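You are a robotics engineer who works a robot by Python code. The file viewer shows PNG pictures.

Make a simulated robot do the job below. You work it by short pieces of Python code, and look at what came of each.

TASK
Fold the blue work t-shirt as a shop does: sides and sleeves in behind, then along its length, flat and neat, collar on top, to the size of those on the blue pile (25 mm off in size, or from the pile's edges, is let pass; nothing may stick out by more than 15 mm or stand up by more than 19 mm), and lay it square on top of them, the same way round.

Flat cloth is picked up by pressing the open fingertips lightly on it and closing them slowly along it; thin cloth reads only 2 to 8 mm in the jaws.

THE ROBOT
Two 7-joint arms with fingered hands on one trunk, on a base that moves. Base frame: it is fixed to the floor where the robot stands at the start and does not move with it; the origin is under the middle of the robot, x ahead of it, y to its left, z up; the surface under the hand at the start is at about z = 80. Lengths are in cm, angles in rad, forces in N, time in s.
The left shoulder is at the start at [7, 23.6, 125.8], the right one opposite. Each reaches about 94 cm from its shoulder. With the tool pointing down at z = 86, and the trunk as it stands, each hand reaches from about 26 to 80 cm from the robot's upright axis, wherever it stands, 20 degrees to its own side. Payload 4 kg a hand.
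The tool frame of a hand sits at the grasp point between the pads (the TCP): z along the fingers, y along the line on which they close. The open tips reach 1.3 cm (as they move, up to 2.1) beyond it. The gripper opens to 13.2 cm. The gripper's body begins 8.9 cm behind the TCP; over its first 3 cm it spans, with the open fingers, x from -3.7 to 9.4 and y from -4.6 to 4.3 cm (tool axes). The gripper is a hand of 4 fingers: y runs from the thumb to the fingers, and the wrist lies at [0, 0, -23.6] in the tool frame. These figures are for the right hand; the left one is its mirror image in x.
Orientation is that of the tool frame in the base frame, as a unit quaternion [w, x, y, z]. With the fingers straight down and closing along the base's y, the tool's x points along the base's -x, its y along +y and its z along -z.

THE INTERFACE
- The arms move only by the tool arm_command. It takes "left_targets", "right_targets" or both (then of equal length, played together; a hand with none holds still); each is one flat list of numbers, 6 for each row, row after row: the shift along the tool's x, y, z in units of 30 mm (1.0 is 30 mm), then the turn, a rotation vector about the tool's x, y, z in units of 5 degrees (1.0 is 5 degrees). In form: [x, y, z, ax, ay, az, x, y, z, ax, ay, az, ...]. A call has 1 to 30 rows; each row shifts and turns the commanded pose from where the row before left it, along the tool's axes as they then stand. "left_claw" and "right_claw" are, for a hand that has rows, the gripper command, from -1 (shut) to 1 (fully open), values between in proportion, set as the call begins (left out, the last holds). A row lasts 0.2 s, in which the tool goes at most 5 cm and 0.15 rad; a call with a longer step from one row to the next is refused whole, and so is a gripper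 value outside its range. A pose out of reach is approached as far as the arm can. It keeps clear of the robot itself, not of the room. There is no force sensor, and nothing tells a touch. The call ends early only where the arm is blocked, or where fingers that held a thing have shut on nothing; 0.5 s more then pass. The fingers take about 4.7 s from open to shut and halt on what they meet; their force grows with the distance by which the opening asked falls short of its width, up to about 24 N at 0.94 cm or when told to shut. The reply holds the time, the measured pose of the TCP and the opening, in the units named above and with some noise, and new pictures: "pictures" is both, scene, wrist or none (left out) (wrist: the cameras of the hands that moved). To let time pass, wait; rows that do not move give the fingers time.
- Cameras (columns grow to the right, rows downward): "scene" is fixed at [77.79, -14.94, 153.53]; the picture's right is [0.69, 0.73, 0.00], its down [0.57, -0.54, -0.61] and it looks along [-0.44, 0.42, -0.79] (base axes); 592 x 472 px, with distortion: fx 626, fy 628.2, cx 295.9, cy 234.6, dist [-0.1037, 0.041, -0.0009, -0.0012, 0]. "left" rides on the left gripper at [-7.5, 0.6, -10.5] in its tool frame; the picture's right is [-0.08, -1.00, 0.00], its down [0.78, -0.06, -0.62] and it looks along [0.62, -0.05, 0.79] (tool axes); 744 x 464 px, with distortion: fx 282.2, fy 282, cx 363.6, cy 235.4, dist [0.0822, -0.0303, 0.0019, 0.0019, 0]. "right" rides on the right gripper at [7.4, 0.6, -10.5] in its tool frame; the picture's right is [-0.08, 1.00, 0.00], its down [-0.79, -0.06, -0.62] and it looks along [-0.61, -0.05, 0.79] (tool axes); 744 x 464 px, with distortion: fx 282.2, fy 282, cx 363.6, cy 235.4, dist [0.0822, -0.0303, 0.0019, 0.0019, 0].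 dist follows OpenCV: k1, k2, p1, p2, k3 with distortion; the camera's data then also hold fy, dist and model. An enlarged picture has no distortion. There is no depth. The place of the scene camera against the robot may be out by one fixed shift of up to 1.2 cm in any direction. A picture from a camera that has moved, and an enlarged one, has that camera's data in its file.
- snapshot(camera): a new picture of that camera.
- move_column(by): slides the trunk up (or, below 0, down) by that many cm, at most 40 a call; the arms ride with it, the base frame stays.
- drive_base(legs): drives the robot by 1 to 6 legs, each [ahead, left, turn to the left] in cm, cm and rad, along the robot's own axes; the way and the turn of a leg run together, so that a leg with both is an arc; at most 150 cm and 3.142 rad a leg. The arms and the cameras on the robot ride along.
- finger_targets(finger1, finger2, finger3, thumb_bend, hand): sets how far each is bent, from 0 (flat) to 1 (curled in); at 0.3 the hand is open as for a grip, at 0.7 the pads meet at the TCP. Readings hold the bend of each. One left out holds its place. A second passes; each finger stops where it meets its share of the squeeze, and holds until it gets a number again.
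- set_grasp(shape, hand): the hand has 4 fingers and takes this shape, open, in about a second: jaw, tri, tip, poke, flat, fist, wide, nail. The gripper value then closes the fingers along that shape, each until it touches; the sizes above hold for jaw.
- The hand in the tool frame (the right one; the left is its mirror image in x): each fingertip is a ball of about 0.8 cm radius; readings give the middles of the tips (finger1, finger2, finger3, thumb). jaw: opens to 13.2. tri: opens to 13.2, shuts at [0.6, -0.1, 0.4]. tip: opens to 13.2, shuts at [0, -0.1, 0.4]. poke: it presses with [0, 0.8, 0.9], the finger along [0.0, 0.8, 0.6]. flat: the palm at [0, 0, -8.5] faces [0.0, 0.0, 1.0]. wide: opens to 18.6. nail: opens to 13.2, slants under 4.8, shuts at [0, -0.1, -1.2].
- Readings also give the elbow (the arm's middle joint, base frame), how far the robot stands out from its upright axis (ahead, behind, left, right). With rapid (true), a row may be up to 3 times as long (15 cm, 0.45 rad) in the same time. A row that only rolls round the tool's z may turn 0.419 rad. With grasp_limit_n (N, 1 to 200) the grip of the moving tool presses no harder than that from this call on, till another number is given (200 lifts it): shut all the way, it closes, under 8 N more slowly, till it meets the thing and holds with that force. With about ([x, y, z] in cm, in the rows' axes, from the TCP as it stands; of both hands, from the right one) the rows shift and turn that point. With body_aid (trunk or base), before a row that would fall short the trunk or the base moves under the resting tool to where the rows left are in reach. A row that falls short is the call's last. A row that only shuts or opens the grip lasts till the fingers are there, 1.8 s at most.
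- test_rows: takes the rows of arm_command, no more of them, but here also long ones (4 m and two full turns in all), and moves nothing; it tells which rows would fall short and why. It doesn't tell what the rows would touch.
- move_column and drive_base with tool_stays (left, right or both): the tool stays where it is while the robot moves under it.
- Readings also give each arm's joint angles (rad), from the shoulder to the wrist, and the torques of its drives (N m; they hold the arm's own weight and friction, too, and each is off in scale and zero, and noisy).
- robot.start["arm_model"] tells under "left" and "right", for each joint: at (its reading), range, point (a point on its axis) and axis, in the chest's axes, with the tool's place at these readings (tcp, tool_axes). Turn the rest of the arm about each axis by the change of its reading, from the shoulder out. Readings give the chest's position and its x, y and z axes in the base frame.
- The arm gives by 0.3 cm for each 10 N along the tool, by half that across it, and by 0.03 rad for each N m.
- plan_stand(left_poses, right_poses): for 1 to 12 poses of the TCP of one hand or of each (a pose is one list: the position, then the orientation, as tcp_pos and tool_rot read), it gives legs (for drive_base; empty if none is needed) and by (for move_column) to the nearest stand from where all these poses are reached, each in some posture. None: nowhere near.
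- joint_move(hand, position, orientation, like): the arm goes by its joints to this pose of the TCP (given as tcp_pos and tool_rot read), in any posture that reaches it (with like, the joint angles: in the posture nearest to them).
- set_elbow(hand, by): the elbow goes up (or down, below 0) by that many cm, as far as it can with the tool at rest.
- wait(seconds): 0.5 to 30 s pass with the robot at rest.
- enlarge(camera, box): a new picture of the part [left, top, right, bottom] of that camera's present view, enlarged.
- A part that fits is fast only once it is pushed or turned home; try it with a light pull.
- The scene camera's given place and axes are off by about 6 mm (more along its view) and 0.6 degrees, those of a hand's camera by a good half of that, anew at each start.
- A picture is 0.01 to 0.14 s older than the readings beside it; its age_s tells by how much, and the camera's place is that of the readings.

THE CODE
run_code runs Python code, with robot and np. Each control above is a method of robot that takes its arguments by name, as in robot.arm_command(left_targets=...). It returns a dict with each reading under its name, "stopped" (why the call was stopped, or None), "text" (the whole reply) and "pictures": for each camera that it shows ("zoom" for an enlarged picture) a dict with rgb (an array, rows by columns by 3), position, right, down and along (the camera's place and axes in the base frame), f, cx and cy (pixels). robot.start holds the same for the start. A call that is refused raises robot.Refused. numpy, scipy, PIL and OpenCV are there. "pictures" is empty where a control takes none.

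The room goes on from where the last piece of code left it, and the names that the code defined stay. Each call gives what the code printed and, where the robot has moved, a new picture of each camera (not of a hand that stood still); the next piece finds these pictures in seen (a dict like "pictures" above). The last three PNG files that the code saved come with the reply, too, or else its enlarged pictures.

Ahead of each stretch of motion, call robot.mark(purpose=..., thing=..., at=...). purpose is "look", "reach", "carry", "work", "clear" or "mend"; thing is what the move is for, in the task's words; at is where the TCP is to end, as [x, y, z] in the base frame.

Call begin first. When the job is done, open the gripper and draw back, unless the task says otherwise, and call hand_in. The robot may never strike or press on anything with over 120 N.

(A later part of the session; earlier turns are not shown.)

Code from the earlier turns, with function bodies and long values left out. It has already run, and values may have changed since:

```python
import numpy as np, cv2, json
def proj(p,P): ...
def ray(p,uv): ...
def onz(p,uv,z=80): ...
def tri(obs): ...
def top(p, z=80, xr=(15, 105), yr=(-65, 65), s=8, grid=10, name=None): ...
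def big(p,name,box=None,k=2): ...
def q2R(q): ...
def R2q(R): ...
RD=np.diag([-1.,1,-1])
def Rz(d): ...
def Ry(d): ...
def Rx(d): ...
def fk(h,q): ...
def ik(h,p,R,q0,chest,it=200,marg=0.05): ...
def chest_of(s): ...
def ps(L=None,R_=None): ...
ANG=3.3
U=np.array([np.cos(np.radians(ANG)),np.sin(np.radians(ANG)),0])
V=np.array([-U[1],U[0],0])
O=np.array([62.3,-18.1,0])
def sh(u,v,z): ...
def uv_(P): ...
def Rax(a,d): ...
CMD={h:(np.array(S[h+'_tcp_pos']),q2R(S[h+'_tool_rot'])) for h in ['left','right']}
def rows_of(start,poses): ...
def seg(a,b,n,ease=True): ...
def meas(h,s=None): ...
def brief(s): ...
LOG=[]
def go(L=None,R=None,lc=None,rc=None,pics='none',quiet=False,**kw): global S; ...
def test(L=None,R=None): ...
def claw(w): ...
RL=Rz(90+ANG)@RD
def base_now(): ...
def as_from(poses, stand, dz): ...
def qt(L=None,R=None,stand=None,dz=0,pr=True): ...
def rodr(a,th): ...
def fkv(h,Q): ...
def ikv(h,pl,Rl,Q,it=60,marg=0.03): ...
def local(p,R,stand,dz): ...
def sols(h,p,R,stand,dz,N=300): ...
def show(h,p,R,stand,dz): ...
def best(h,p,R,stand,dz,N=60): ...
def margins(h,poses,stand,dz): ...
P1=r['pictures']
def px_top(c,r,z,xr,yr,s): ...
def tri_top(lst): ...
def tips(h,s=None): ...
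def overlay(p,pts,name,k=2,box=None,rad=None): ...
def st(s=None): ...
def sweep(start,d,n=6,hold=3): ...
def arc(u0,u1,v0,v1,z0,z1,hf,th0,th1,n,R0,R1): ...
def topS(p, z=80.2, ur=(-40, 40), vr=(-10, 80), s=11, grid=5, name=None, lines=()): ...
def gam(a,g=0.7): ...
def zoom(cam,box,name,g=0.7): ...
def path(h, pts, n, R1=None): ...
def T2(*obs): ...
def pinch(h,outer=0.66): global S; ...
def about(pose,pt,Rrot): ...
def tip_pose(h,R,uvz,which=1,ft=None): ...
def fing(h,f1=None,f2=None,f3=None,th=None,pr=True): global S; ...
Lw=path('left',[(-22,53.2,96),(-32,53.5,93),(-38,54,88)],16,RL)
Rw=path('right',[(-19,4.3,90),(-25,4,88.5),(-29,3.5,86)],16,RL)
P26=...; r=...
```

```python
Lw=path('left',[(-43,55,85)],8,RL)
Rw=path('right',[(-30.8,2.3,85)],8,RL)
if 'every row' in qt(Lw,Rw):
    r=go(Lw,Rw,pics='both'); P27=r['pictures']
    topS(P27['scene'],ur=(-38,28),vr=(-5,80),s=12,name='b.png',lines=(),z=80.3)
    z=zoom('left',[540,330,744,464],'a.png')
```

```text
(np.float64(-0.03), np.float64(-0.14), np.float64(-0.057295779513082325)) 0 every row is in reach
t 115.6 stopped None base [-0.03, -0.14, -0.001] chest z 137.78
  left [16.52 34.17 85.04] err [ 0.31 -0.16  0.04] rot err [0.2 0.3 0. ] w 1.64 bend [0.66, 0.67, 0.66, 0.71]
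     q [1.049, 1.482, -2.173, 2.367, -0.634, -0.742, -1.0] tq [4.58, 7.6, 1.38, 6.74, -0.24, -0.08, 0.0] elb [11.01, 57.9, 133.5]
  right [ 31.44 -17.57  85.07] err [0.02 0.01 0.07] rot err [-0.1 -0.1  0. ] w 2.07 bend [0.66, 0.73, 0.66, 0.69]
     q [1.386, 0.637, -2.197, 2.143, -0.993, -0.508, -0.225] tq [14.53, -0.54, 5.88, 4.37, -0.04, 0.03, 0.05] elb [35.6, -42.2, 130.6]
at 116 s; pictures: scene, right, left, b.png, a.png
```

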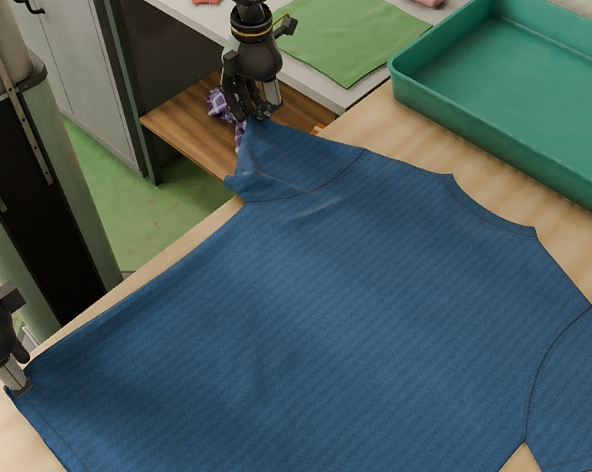

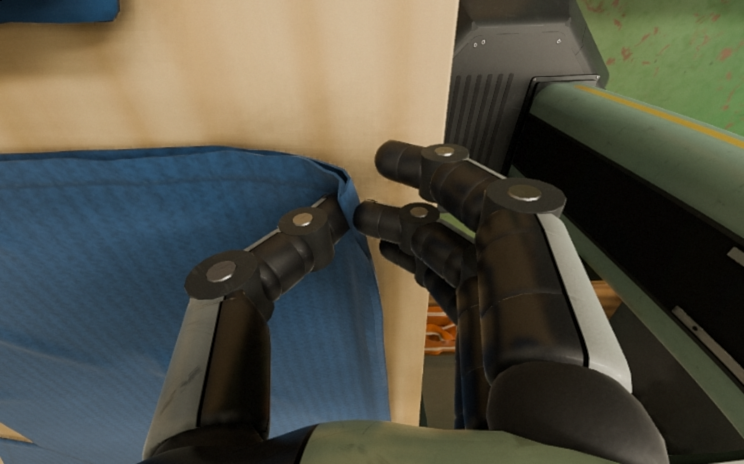

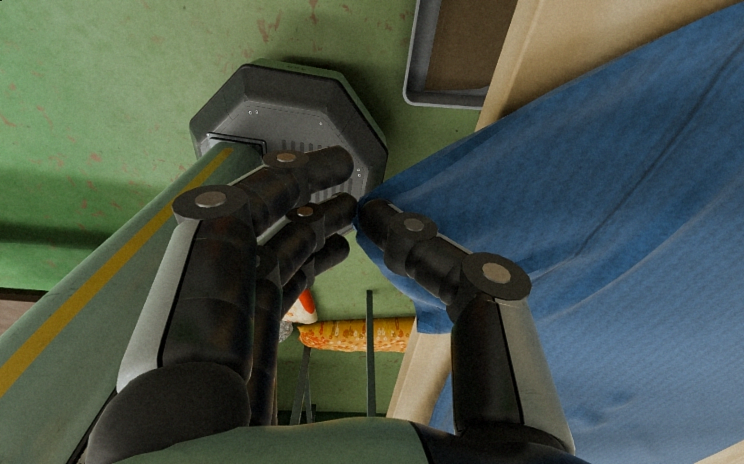

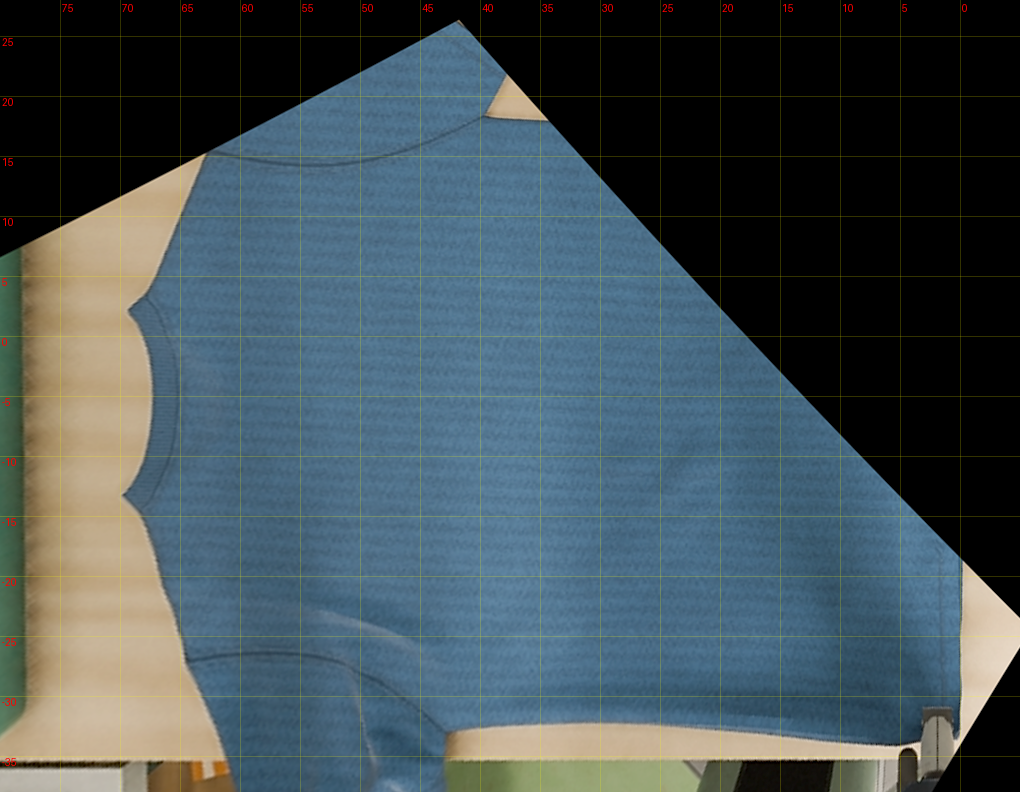

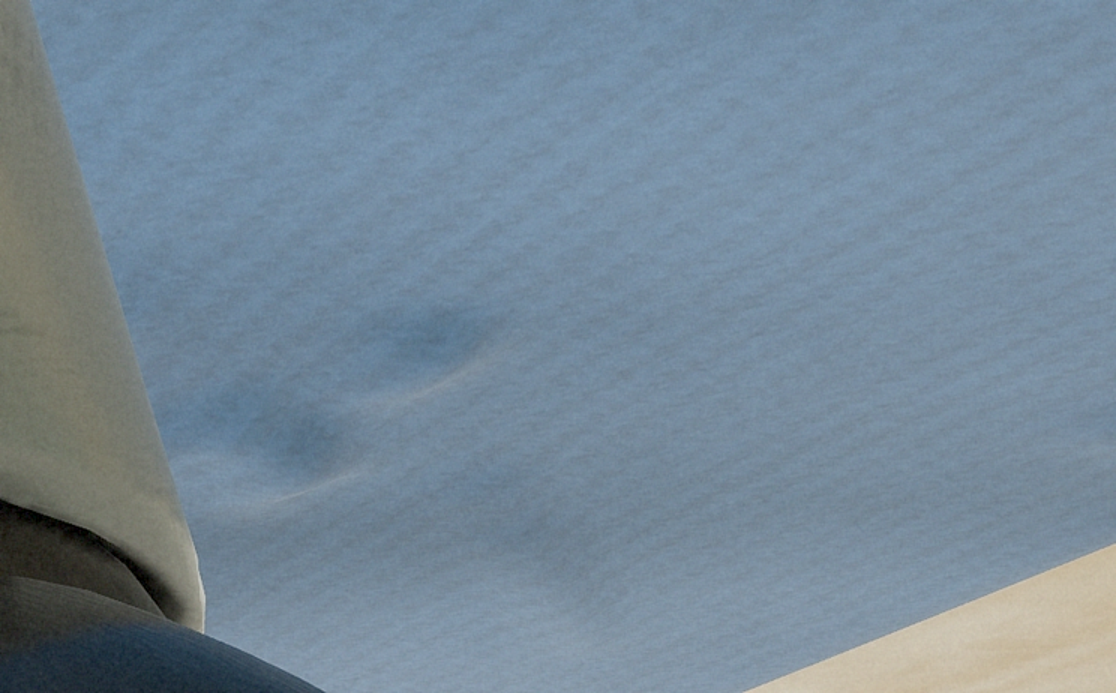

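```python
import datetime
def now(): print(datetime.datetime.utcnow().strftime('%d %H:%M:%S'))
now()
def setframe(O2,ang):
    global O,U,V,ANG
    O=np.array([O2[0],O2[1],0.]);ANG=ang
    U=np.array([np.cos(np.radians(ANG)),np.sin(np.radians(ANG)),0]);V=np.array([-U[1],U[0],0])
setframe(sh(-7.7,-1.5,0),1.5); RL=Rz(90+ANG)@RD; RR=RL
print(O,uv_(CMD['left'][0]),uv_(CMD['right'][0]))
print('collar',uv_(onz(P27['scene'],[(452,174),(535,226),(526,440)],80.2)))
vL=uv_(CMD['left'][0])[1]; vR=uv_(CMD['right'][0])[1]
Lw=path('left',[(-33,vL-1,87.5),(-25,vL-1.6,88.7),(-14,vL-1.8,89),(-5,vL-1.8,88),(0,vL-1.8,86.8)],22,RL)
Rw=path('right',[(-21.3,vR+0.3,85.6),(-18.3,vR+0.4,86),(-14,vR+0.4,86.2),(-10.5,vR+0.4,85.8),(-8.8,vR+0.4,85.2)],22,RL)
print(margins('left',[(sh(u,53,83),Rax(V,t)@RL) for u,t in [(8,0),(8,10)]],(0,0,0),12))
if 'every row' in qt(Lw,Rw):
    robot.mark(purpose='work',thing='fold the near side and sleeve of the blue work t-shirt in',at=[float(x) for x in sh(7,53,83)])
    r=go(Lw,Rw,pics='both'); P28=r['pictures']
    topS(P28['scene'],ur=(-25,30),vr=(-5,80),s=12,name='a.png',lines=(-14,14),z=80.5)
    topS(P28['right'],ur=(-25,15),vr=(-5,40),s=18,name='b.png',lines=(-14,14),z=80.5)
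now()
```

```text
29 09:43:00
[ 54.7  -20.04   0.  ] [-37.06  55.36] [-23.21   3.07]
collar [[-7.81 71.07]
 [ 7.64 71.44]
 [24.82 42.14]]
[0.5  0.17]
(np.float64(-0.03), np.float64(-0.14), np.float64(-0.057295779513082325)) 0 every row is in reach
t 121.0 stopped None base [-0.03, -0.14, -0.001] chest z 137.72
  left [53.49 33.47 86.82] err [ 0.19 -0.03  0.02] rot err [0.2 0.3 0.4] w 1.64 bend [0.66, 0.67, 0.66, 0.71]
     q [1.363, 0.817, -1.878, 1.442, -1.101, -0.087, -0.909] tq [26.85, 2.21, 5.87, 1.75, -0.01, -0.05, 0.01] elb [32.2, 46.78, 131.51]
  right [ 45.74 -16.77  85.24] err [-0.07  0.03  0.04] rot err [0.1 0.1 0.3] w 2.07 bend [0.66, 0.73, 0.66, 0.69]
     q [1.447, 0.543, -2.105, 1.745, -0.991, -0.204, -0.433] tq [18.88, -0.89, 7.6, 2.78, -0.03, -0.16, 0.07] elb [37.7, -39.21, 132.32]
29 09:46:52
at 121 s; pictures: scene, right, left, a.png, b.png
```

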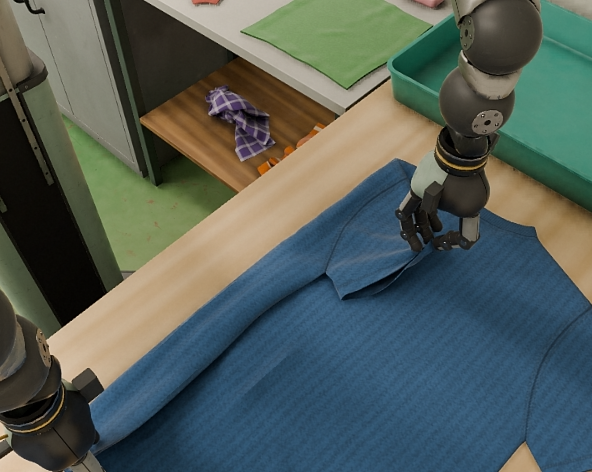

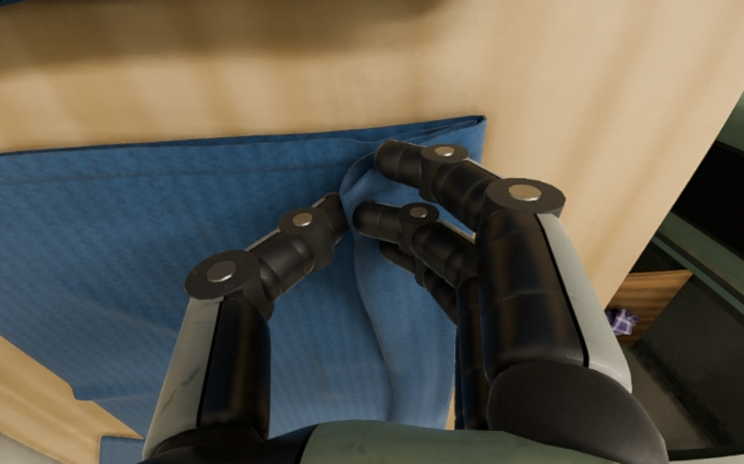

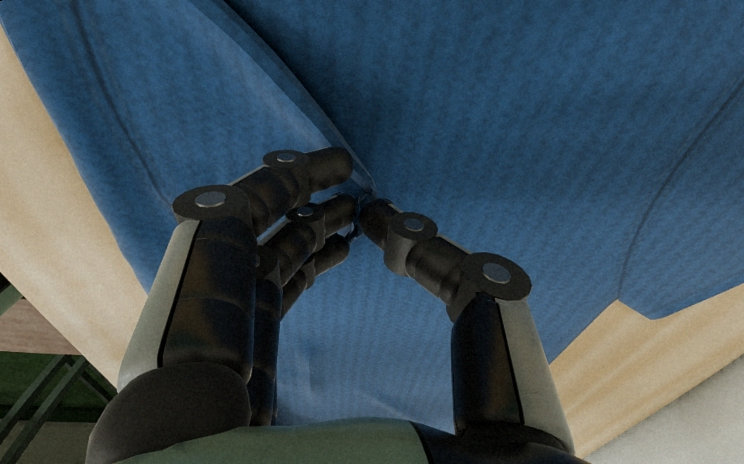

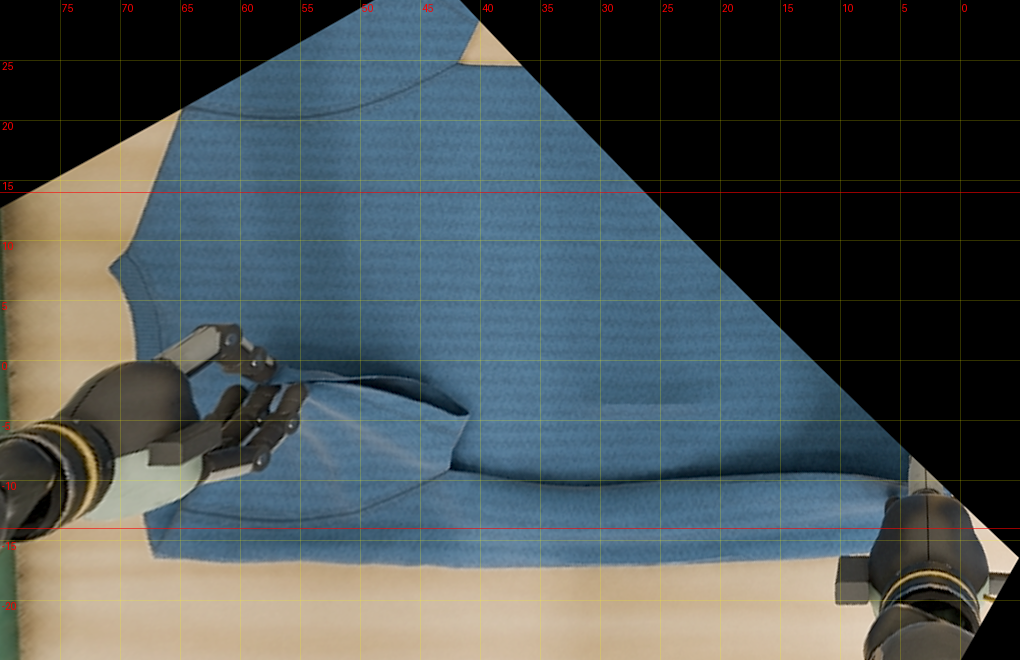

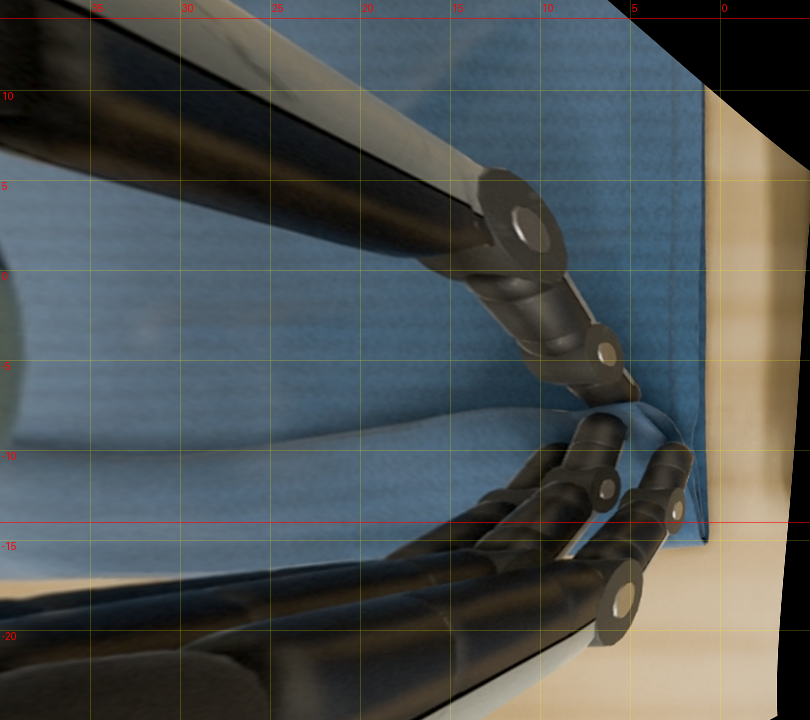

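```python
Lw=path('left',[(3,53.7,85.3),(5.5,53.8,83.1)],7,Rax(V,6)@RL)
Rw=path('right',[(-7,3.3,84.2),(-5.4,3.2,82.8)],7,Rax(V,8)@RL)
if 'every row' in qt(Lw,Rw):
    r=go(Lw,Rw,pics='both'); P29=r['pictures']
    topS(P29['scene'],ur=(-25,30),vr=(-5,80),s=12,name='a.png',lines=(-14,14),z=80.5)
    topS(P29['right'],ur=(-25,15),vr=(-5,40),s=18,name='b.png',lines=(-14,14),z=80.5)
now()
```

```text
(np.float64(-0.03), np.float64(-0.14), np.float64(-0.057295779513082325)) 0 every row is in reach
t 123.5 stopped None base [-0.03, -0.14, -0.001] chest z 137.72
  left [59.11 33.99 83.1 ] err [0.32 0.11 0.  ] rot err [ 0.  -0.1  0.3] w 1.64 bend [0.66, 0.67, 0.66, 0.71]
     q [1.304, 0.515, -1.937, 0.859, -1.129, 0.173, -1.129] tq [30.99, 1.06, 4.02, -1.4, -0.4, 0.07, 0.0] elb [37.32, 38.1, 128.29]
  right [ 49.2  -16.95  82.81] err [-0.02  0.03  0.01] rot err [ 0.1 -0.2 -0.1] w 2.07 bend [0.66, 0.73, 0.66, 0.69]
     q [1.4, 0.422, -2.1, 1.422, -1.026, 0.04, -0.574] tq [20.06, -1.39, 7.29, 1.4, -0.1, 0.0, 0.05] elb [39.01, -35.3, 130.6]
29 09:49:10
at 123 s; pictures: scene, right, left, a.png, b.png
```

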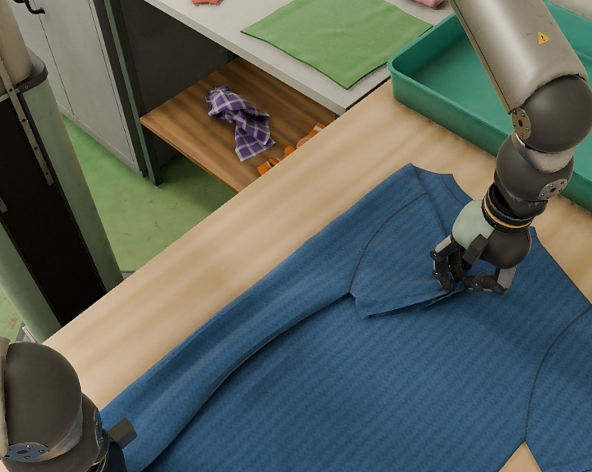

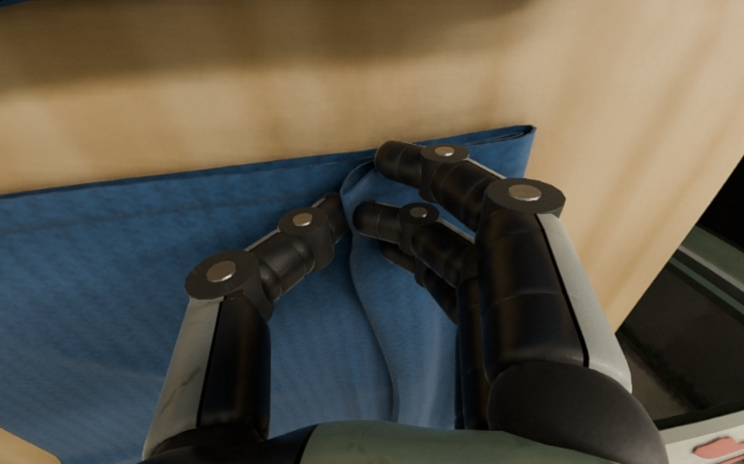

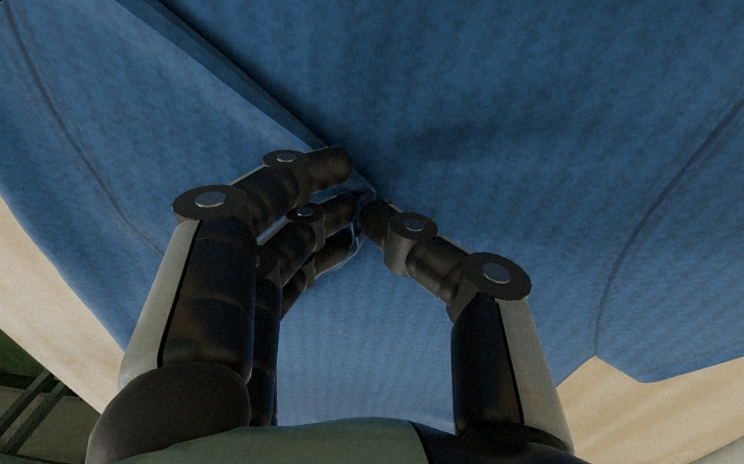

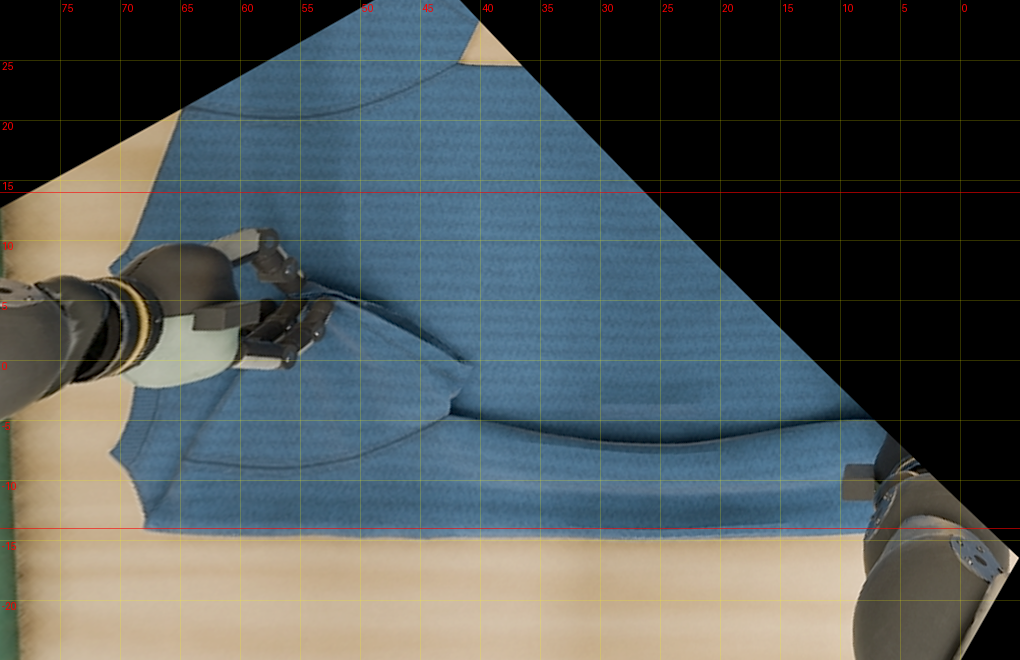

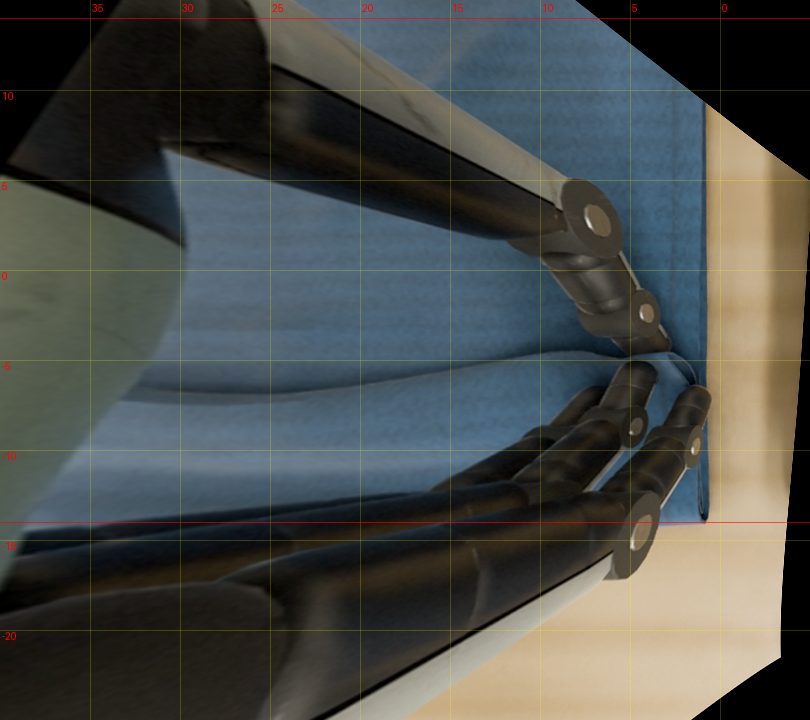

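```python
robot.mark(purpose='clear',thing='near flap of the blue work t-shirt',at=[float(x) for x in sh(9,54,92)])
a=(sh(6.1,53.8,83.0),Rax(V,4)@RL); b=(sh(-5.1,3.2,82.8),Rax(V,4)@RL)
Lw=seg(CMD['left'],(sh(7.8,53.8,83.3),RL),6); Rw=seg(CMD['right'],(sh(-3.6,3.2,83.1),RL),6)
Lw+=seg(Lw[-1],(sh(8.5,57,93),RL),8); Rw+=seg(Rw[-1],(sh(0,5,95),RL),8)
if 'every row' in qt(Lw,Rw):
    r=go(Lw,Rw,lc=claw(4),rc=claw(4),pics='both'); P30=r['pictures']
    topS(P30['scene'],ur=(-25,30),vr=(-5,80),s=12,name='a.png',lines=(-14,14),z=80.5)
    topS(P30['right'],ur=(-20,30),vr=(-5,50),s=16,name='b.png',lines=(-14,14),z=80.3)
    topS(P30['left'],ur=(-20,42),vr=(10,70),s=14,name='c.png',lines=(-14,14),z=80.2)
now()
```

```text
(np.float64(-0.03), np.float64(-0.14), np.float64(-0.057295779513082325)) 0 every row is in reach
t 126.7 stopped None base [-0.03, -0.14, -0.001] chest z 137.73
  left [61.98 37.21 93.08] err [0.28 0.05 0.08] rot err [0.2 0.  0.3] w 3.94 bend [0.58, 0.58, 0.58, 0.58]
     q [1.48, 0.688, -1.876, 1.082, -1.213, 0.099, -1.117] tq [30.0, -0.29, 5.21, -1.26, -0.21, 0.12, -0.01] elb [35.5, 43.3, 134.2]
  right [ 54.57 -15.02  95.08] err [0.   0.02 0.08] rot err [ 0.2  0.  -0. ] w 3.91 bend [0.58, 0.58, 0.58, 0.58]
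     q [1.621, 0.463, -2.012, 1.583, -1.147, 0.037, -0.478] tq [20.8, -2.12, 8.37, 0.69, -0.06, 0.03, -0.01] elb [39.4, -36.51, 138.09]
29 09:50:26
at 127 s; pictures: scene, right, left, a.png, b.png, c.png
```

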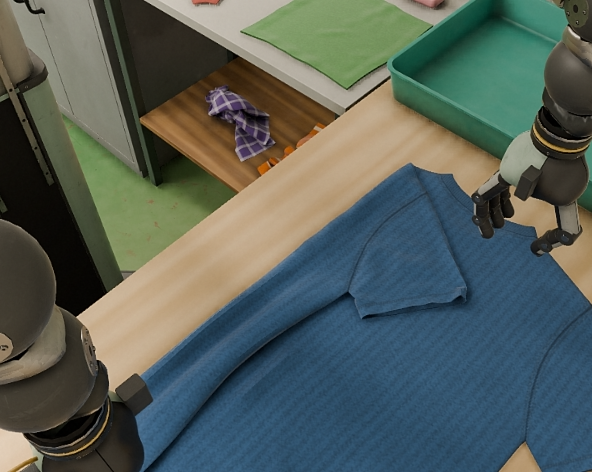

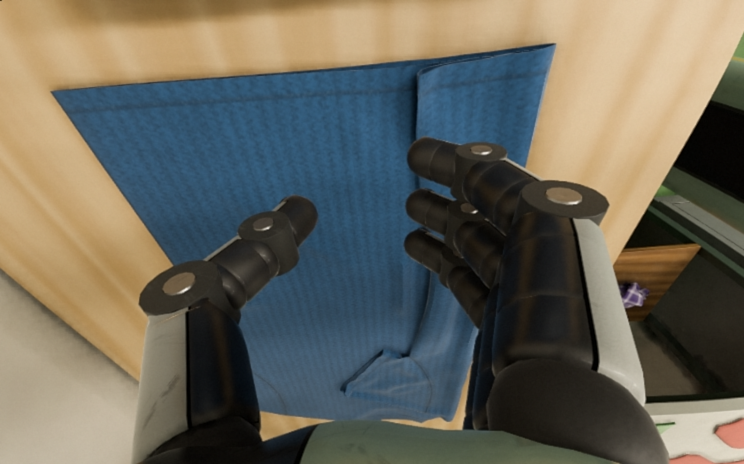

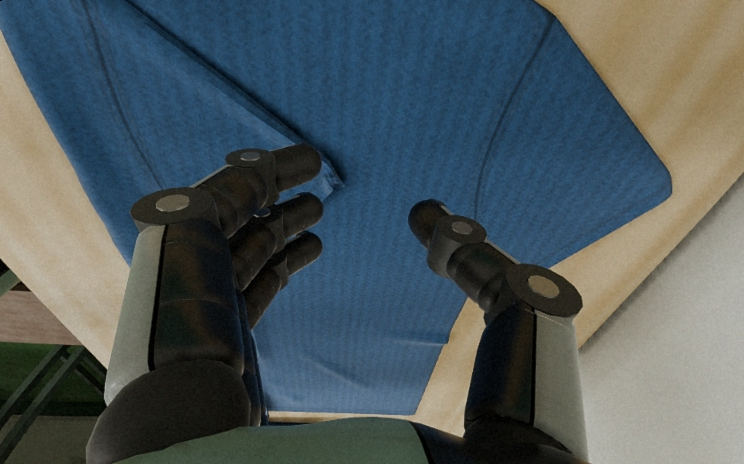

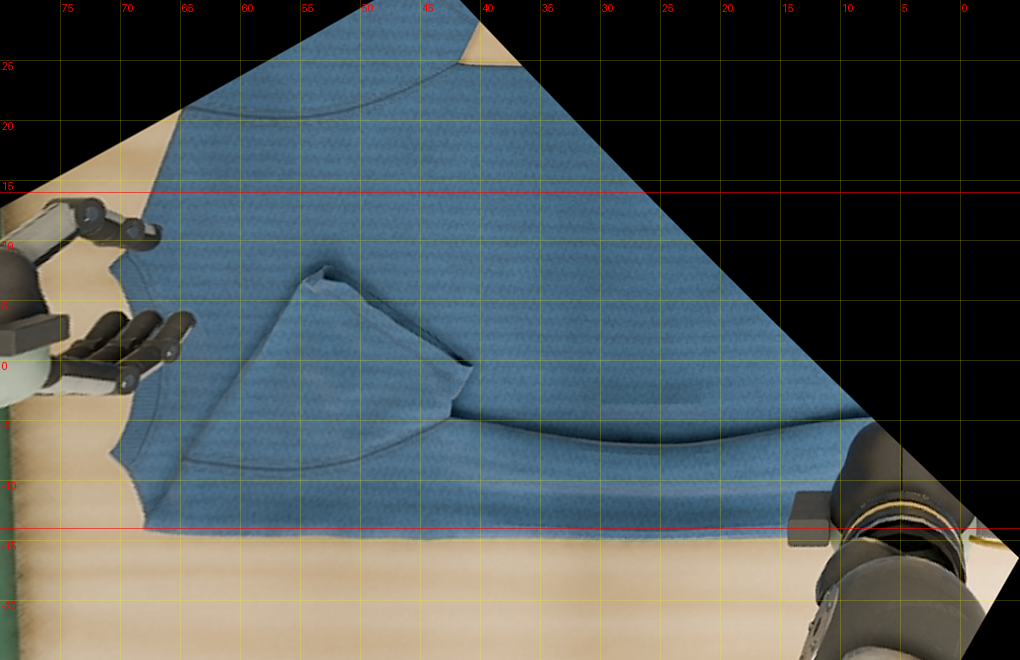

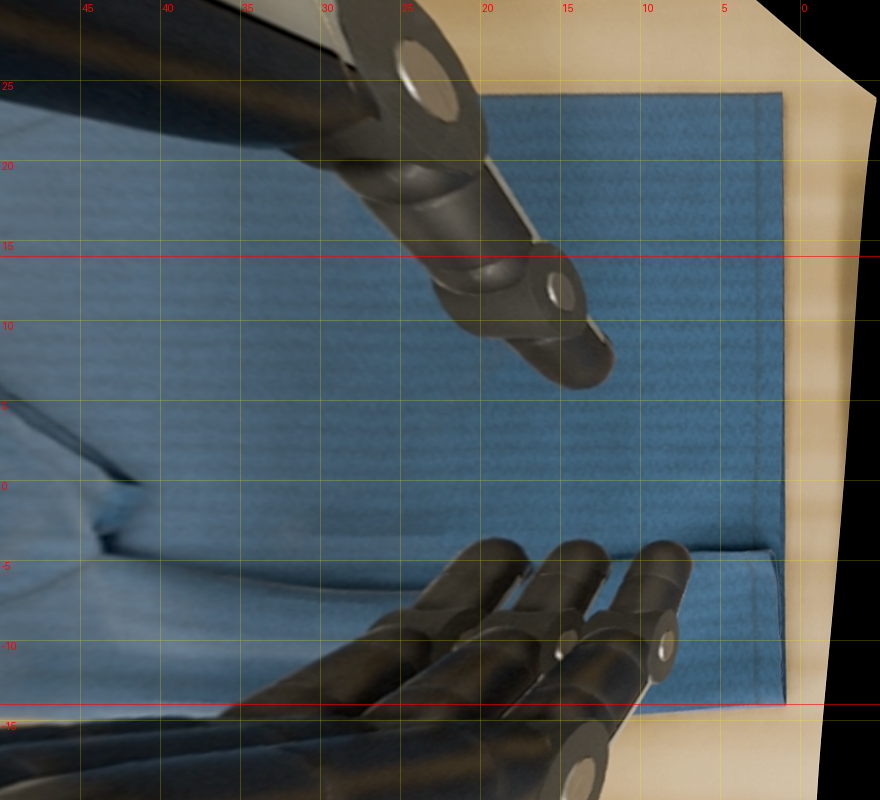

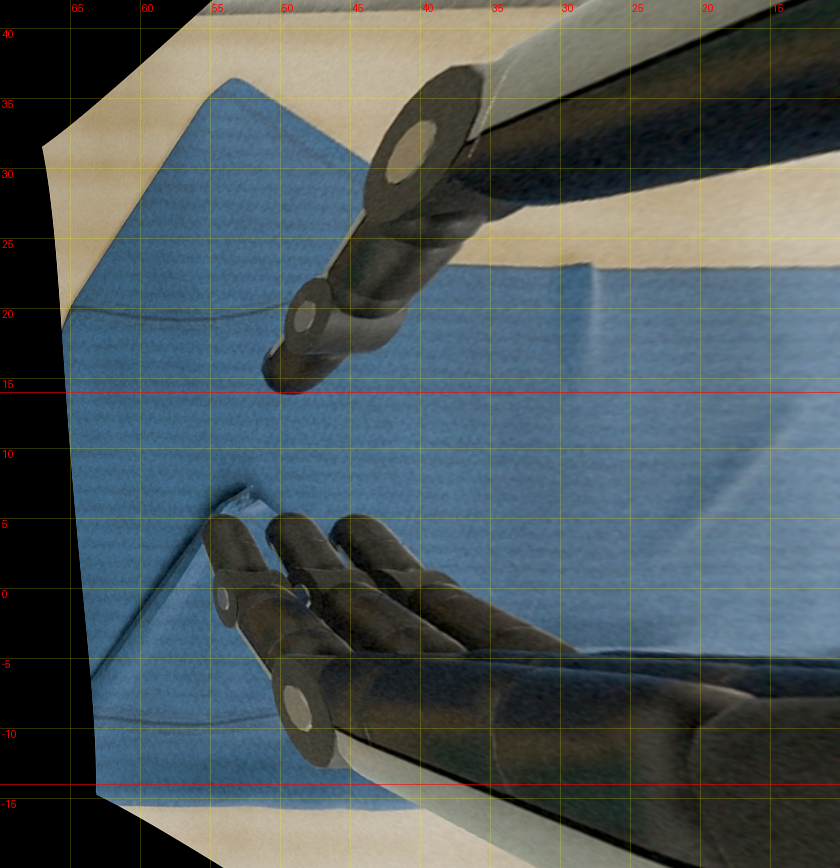

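```python
p=P27['left']
for z in [0,10,20]: print('crate corner z',z,onz(p,[(405,103),(411,0)],z)[:,:2].ravel())
print('crate tri',tri([(P27['left'],(405,103)),(P26['left'],(388,96))]))
print('base pts',tri([(P27['left'],(248,65)),(P26['left'],(226,56))]),tri([(P27['left'],(338,80)),(P26['left'],(320,70))]),tri([(P27['left'],(387,166)),(P26['left'],(369,152))]))
print('wall foot',onz(P1['right'],[(2,253),(33,250)],0),onz(P1['right'],[(2,253),(33,250)],8))
print('far edge',uv_(onz(P30['left'],[(744,173),(580,352)],80)),'tip',uv_(onz(P30['left'],[(672,186)],80.2)))
farL=[(sh(33.3,53.5,88),RL),(sh(33.3,53.5,81.4),RL),(sh(25,53.5,88),RL),(sh(14,53.5,90),Rax(V,-10)@RL),(sh(0,53.5,88),Rax(V,-20)@RL),(sh(-5,53.5,83),Rax(V,-30)@RL),(sh(-8,53.5,90),Rax(V,-10)@RL)]
farR=[(sh(20.2,4,87),RR),(sh(20.2,4,81.6),RR),(sh(14,4,86),Rax(V,-10)@RR),(sh(7,4,83),Rax(V,-30)@RR),(sh(2,4,90),Rax(V,-10)@RR)]
for st_ in [(15,-7.5,0),(18,-7.5,0),(21,-7.5,0),(18,-7.5,-6)]:
    for dz in [0,6,12]: print(st_,dz,margins('left',farL,st_,dz),margins('right',farR,st_,dz))
```

```text
crate corner z 0 [30.6  21.46 26.55 44.82]
crate corner z 10 [29.03 23.56 25.4  44.47]
crate corner z 20 [27.46 25.66 24.25 44.12]
crate tri (array([30.14, 22.06,  2.94]), [np.float64(0.019325775604595755), np.float64(0.01932577560458462)])
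base pts (array([-6.44, 29.79, 29.51]), [np.float64(0.1564801490744948), np.float64(0.15648014907448612)]) (array([10.44, 27.36, 13.27]), [np.float64(0.19770251932405372), np.float64(0.19770251932405708)]) (array([24.86, 14.42, 31.19]), [np.float64(0.5471302817910705), np.float64(0.5471302817910685)])
wall foot [[ 118.59 -210.64    0.  ]
 [ 118.04 -193.27    0.  ]] [[ 112.59 -197.21    8.  ]
 [ 112.09 -181.06    8.  ]]
far edge [[41.35 55.82]
 [42.55 27.68]] tip [[35.94 54.19]]
(15, -7.5, 0) 0 [-0.22 -0.17  0.32  0.36  0.18  0.12  0.04] [0.38 0.42 0.44 0.36 0.3 ]
(15, -7.5, 0) 6 [-1.   -1.    0.37  0.46  0.27  0.26  0.14] [0.41 0.44 0.46 0.5  0.38]
(15, -7.5, 0) 12 [-1.   -1.    0.42  0.55  0.4   0.43  0.26] [0.44 0.47 0.49 0.66 0.42]
(18, -7.5, 0) 0 [ 0.23  0.11  0.33  0.33  0.11  0.08 -1.  ] [0.4  0.43 0.43 0.31 0.21]
(18, -7.5, 0) 6 [ 0.13 -1.    0.4   0.44  0.21  0.22  0.09] [0.42 0.45 0.45 0.4  0.3 ]
(18, -7.5, 0) 12 [-0.22 -1.    0.46  0.55  0.34  0.4   0.21] [0.45 0.45 0.49 0.6  0.39]
(21, -7.5, 0) 0 [ 0.31  0.38  0.33  0.31  0.05  0.05 -1.  ] [0.42 0.42 0.41 0.24 0.13]
(21, -7.5, 0) 6 [0.36 0.26 0.4  0.43 0.16 0.2  0.03] [0.42 0.45 0.42 0.37 0.23]
(21, -7.5, 0) 12 [ 0.28 -0.05  0.45  0.55  0.29  0.37  0.16] [0.46 0.47 0.47 0.55 0.35]
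(18, -7.5, -6) 0 [ 0.27  0.35  0.3   0.26  0.08  0.07 -1.  ] [0.4  0.42 0.44 0.35 0.29]
(18, -7.5, -6) 6 [0.36 0.19 0.39 0.42 0.18 0.22 0.06] [0.41 0.42 0.45 0.41 0.38]
(18, -7.5, -6) 12 [ 0.22 -1.    0.45  0.57  0.31  0.39  0.18] [0.41 0.38 0.48 0.66 0.41]
at 127 s; pictures: none, as the robot has not moved
```

```python
def sync():
    for h in ['left','right']: CMD[h]=meas(h)
robot.mark(purpose='reach',thing='far sleeve and far hem corner of the blue work t-shirt',at=[float(x) for x in sh(33.3,53.5,81.5)])
r=robot.drive_base(legs=[[21,-9,0]]); S=r; LOG.append(r); sync(); brief(r); print(r['stands out']); now()
```

```text
t 129.3 stopped None base [21.13, -9.33, -0.001] chest z 137.74
  left [83.07 28.16 93.  ] err [0. 0. 0.] rot err [0. 0. 0.] w 3.94 bend [0.58, 0.58, 0.58, 0.58]
     q [1.478, 0.688, -1.876, 1.082, -1.213, 0.099, -1.115] tq [30.61, 0.78, 6.0, -0.36, -0.23, -0.07, 0.07] elb [56.61, 34.3, 134.22]
  right [ 75.65 -24.07  95.03] err [0. 0. 0.] rot err [0. 0. 0.] w 3.91 bend [0.58, 0.58, 0.58, 0.58]
     q [1.621, 0.464, -2.012, 1.588, -1.148, 0.035, -0.475] tq [21.33, -1.46, 8.84, 1.07, -0.04, -0.14, 0.09] elb [60.5, -45.61, 138.1]
[69.0, 29.0, 51.0, 44.0]
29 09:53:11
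at 129 s; pictures: scene, right, left
```

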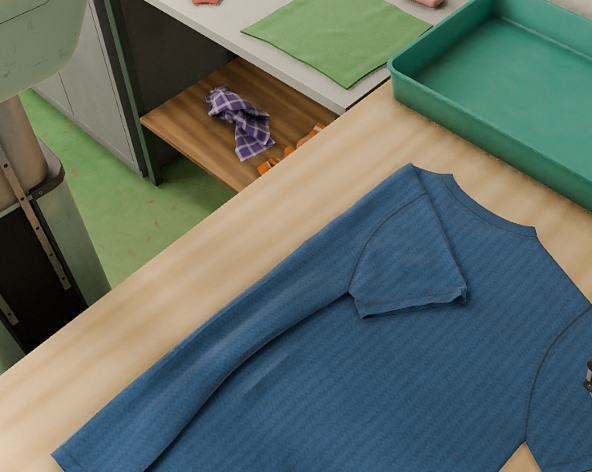

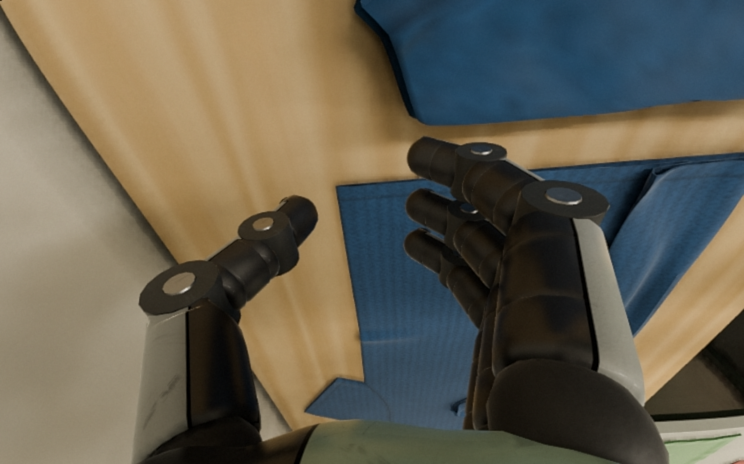

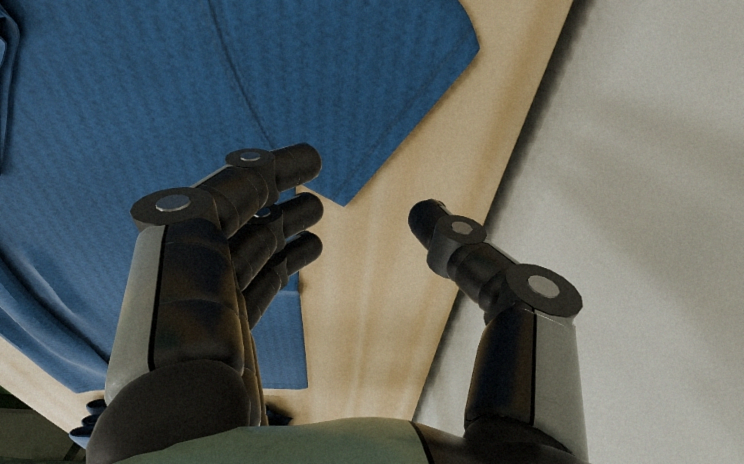

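```python
P31=r['pictures']
print('tip',uv_(onz(P31['left'],[(480,47),(345,207),(297,186)],80.1)),'hem',uv_(onz(P31['right'],[(336,186)],80.1)))
fing('left',0.69,0.69,0.69,0.55,pr=False); fing('right',0.69,0.69,0.69,0.55)
Lw=path('left',[(33.3,53.8,92)],8,RL); Rw=path('right',[(20.2,4.6,92)],8,RL)
if 'every row' in qt(Lw,Rw):
    r=go(Lw,Rw,quiet=True)
    r=robot.move_column(by=-8); S=r; LOG.append(r); sync(); brief(r)
    P32={h:robot.snapshot(camera=h)['pictures'][h] for h in ['left','right']}
    for h,n in [('left','a.png'),('right','b.png')]:
        T=tips(h); print(h,uv_(T),T[:,2])
        overlay(P32[h],[(t,'red',0.8) for t in T]+[([t[0],t[1],80.1],'yellow',0.1) for t in T],n,k=3,box=(200,80,560,340))
now()
```

```text
Traceback (most recent call last):
  File "code62", line 3, in <module>
    print('tip',uv_(onz(P31['left'],[(480,47),(345,207),(297,186)],80.1)),'hem',uv_(onz(P31['right'],[(336,186)],80.1)))
                        ~~~^^^^^^^^
KeyError: 'left'
at 129 s; pictures: none, as the robot has not moved
```

```python
P31=dict(seen)
print('tip',uv_(onz(P31['left'],[(480,47),(345,207),(297,186)],80.1)),'hem',uv_(onz(P31['right'],[(336,186)],80.1)))
fing('left',0.69,0.69,0.69,0.55,pr=False); fing('right',0.69,0.69,0.69,0.55)
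Lw=path('left',[(33.3,53.8,92)],8,RL); Rw=path('right',[(20.2,4.6,92)],8,RL)
if 'every row' in qt(Lw,Rw):
    r=go(Lw,Rw,quiet=True)
    r=robot.move_column(by=-8); S=r; LOG.append(r); sync(); brief(r)
    P32={h:robot.snapshot(camera=h)['pictures'][h] for h in ['left','right']}
    for h,n in [('left','a.png'),('right','b.png')]:
        T=tips(h); print(h,uv_(T),T[:,2])
        overlay(P32[h],[(t,'red',0.8) for t in T]+[([t[0],t[1],80.1],'yellow',0.1) for t in T],n,k=3,box=(200,80,560,340))
now()
```

```text
tip [[36.91 53.46]
 [28.38 40.09]
 [23.9  41.97]] hem [[24.02  1.37]]
right t 131.3 [0.68, 0.68, 0.68, 0.55] [[2.24, 1.11, 0.54], [0.02, 1.09, 0.61], [-2.25, 1.08, 0.64], [0.06, -3.38, 0.4]] None
(np.float64(21.12), np.float64(-9.32), np.float64(-0.057295779513082325)) 0 every row is in reach
t 135.4 stopped None base [21.12, -9.32, -0.001] chest z 129.89
  left [86.67 34.78 84.03] err [0. 0. 0.] rot err [0. 0. 0.] w 3.46 bend [0.69, 0.69, 0.69, 0.55]
     q [1.436, 0.515, -2.012, 0.569, -1.176, 0.346, -1.389] tq [31.92, 0.3, 2.56, -3.37, -0.03, 0.09, 0.01] elb [59.2, 29.19, 124.29]
  right [ 74.76 -14.99  84.07] err [0. 0. 0.] rot err [0. 0. 0.] w 3.46 bend [0.69, 0.69, 0.69, 0.55]
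     q [1.539, 0.237, -1.997, 1.456, -1.133, 0.014, -0.367] tq [21.12, -2.26, 8.26, 0.61, 0.15, -0.13, 0.02] elb [62.51, -37.91, 127.51]
left [[32.39 56.23]
 [32.37 53.98]
 [32.42 51.65]
 [36.8  53.96]] [83.48 83.51 83.48 83.59]
right [[19.15  2.22]
 [19.21  4.48]
 [19.26  6.84]
 [23.57  4.46]] [83.6  83.58 83.47 83.67]
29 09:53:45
at 135 s; pictures: scene, right, left, a.png, b.png
```

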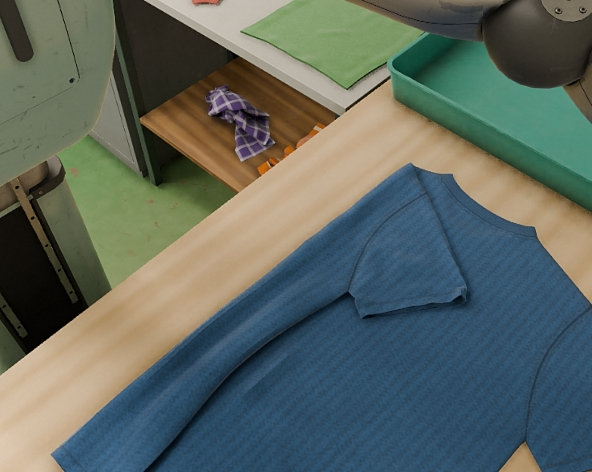

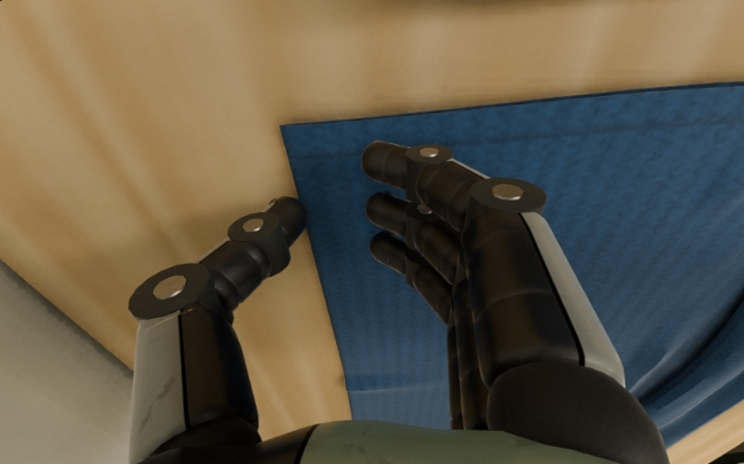

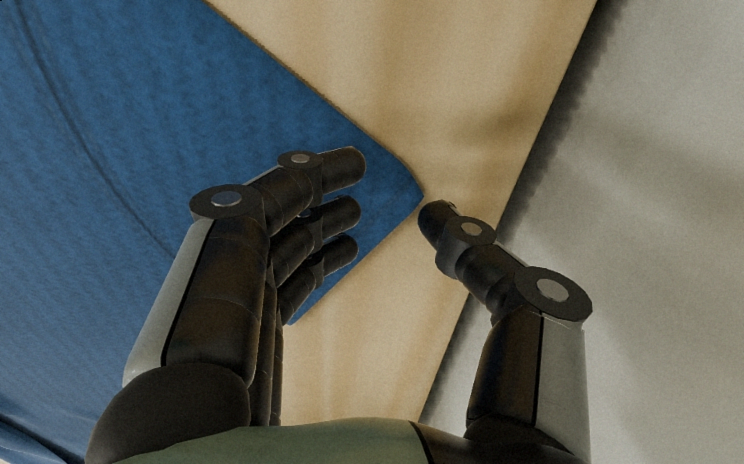

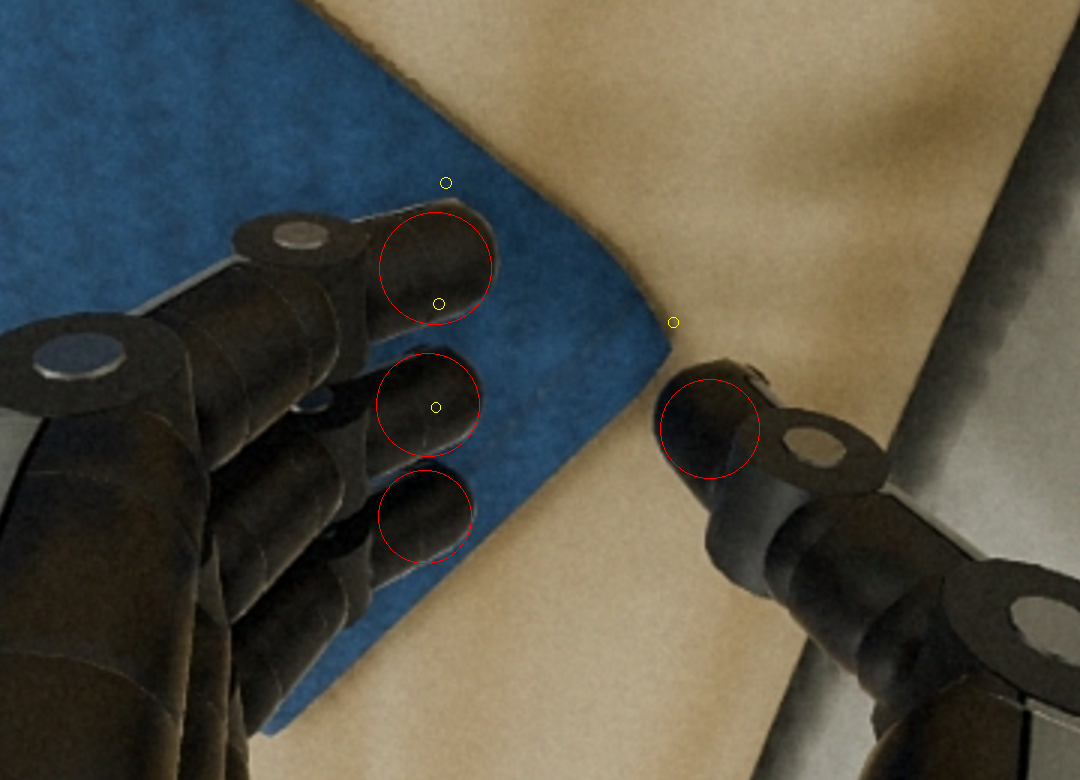

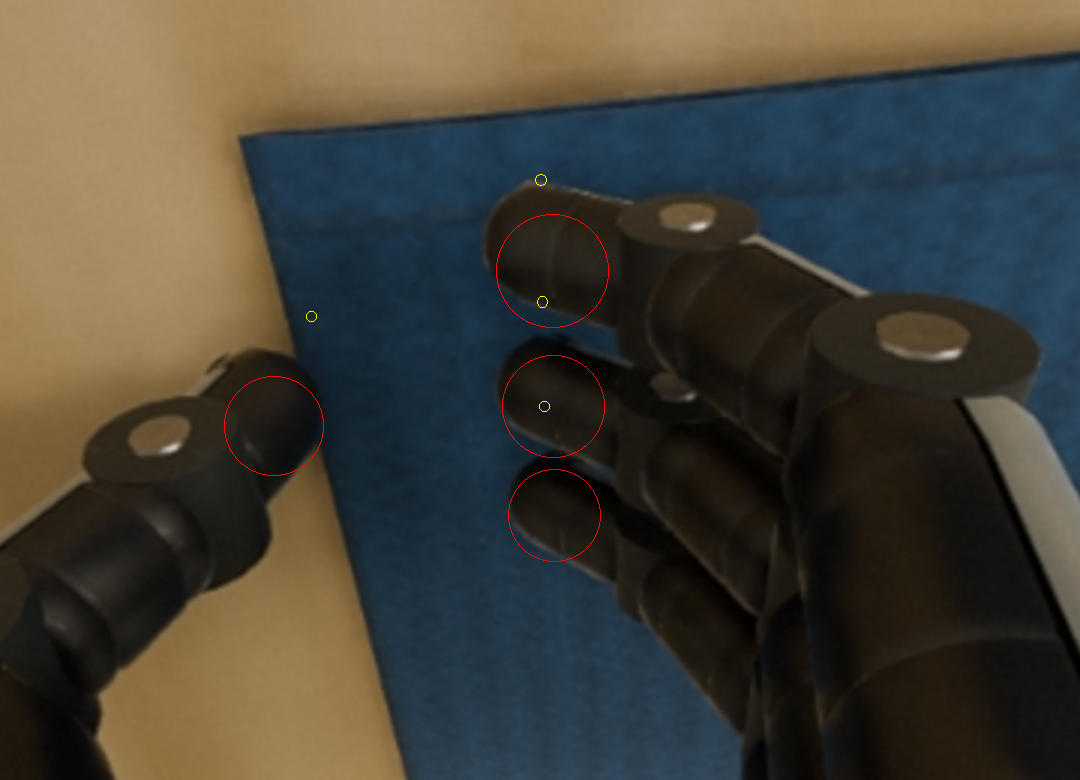

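```python
gL=(32.5,53.15); gR=(19.9,4.2)
r=go(seg(CMD['left'],(sh(*gL,81.35),RL),6),seg(CMD['right'],(sh(*gR,81.5),RL),6),pics='wrist'); st(); now()
```

```text
t 137.0 stopped None base [21.12, -9.32, 0.001] chest z 129.91
  left [85.73 33.9  81.52] err [-0.07 -0.04  0.17] rot err [ 0.  -0.2 -0. ] w 3.38 bend [0.7, 0.69, 0.69, 0.55]
     q [1.393, 0.536, -1.979, 0.621, -1.133, 0.3, -1.36] tq [28.31, 0.31, 2.37, -2.08, -0.15, 0.22, 0.01] elb [58.7, 29.8, 123.21]
  right [ 74.44 -15.24  81.79] err [-0.04  0.08  0.29] rot err [ 0.2  0.  -0. ] w 3.4 bend [0.7, 0.69, 0.69, 0.55]
     q [1.497, 0.232, -2.014, 1.424, -1.101, -0.009, -0.389] tq [18.89, -2.0, 6.33, 0.46, -0.1, -0.27, 0.01] elb [62.4, -37.82, 126.08]
left cmd z 81.35 z 81.52 tips z [80.96 81.04 81.05 81.09] ft [ 0.87  0.56  0.87  0.48  0.93  0.47 -3.4   0.44] w 3.38 tq [28.31, 0.31, 2.37, -2.08, -0.15, 0.22, 0.01]
right cmd z 81.50 z 81.79 tips z [81.29 81.24 81.37 81.39] ft [ 0.98  0.49  0.94  0.55  1.03  0.43 -3.38  0.4 ] w 3.4 tq [18.89, -2.0, 6.33, 0.46, -0.1, -0.27, 0.01]
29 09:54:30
at 137 s; pictures: scene, right, left
```

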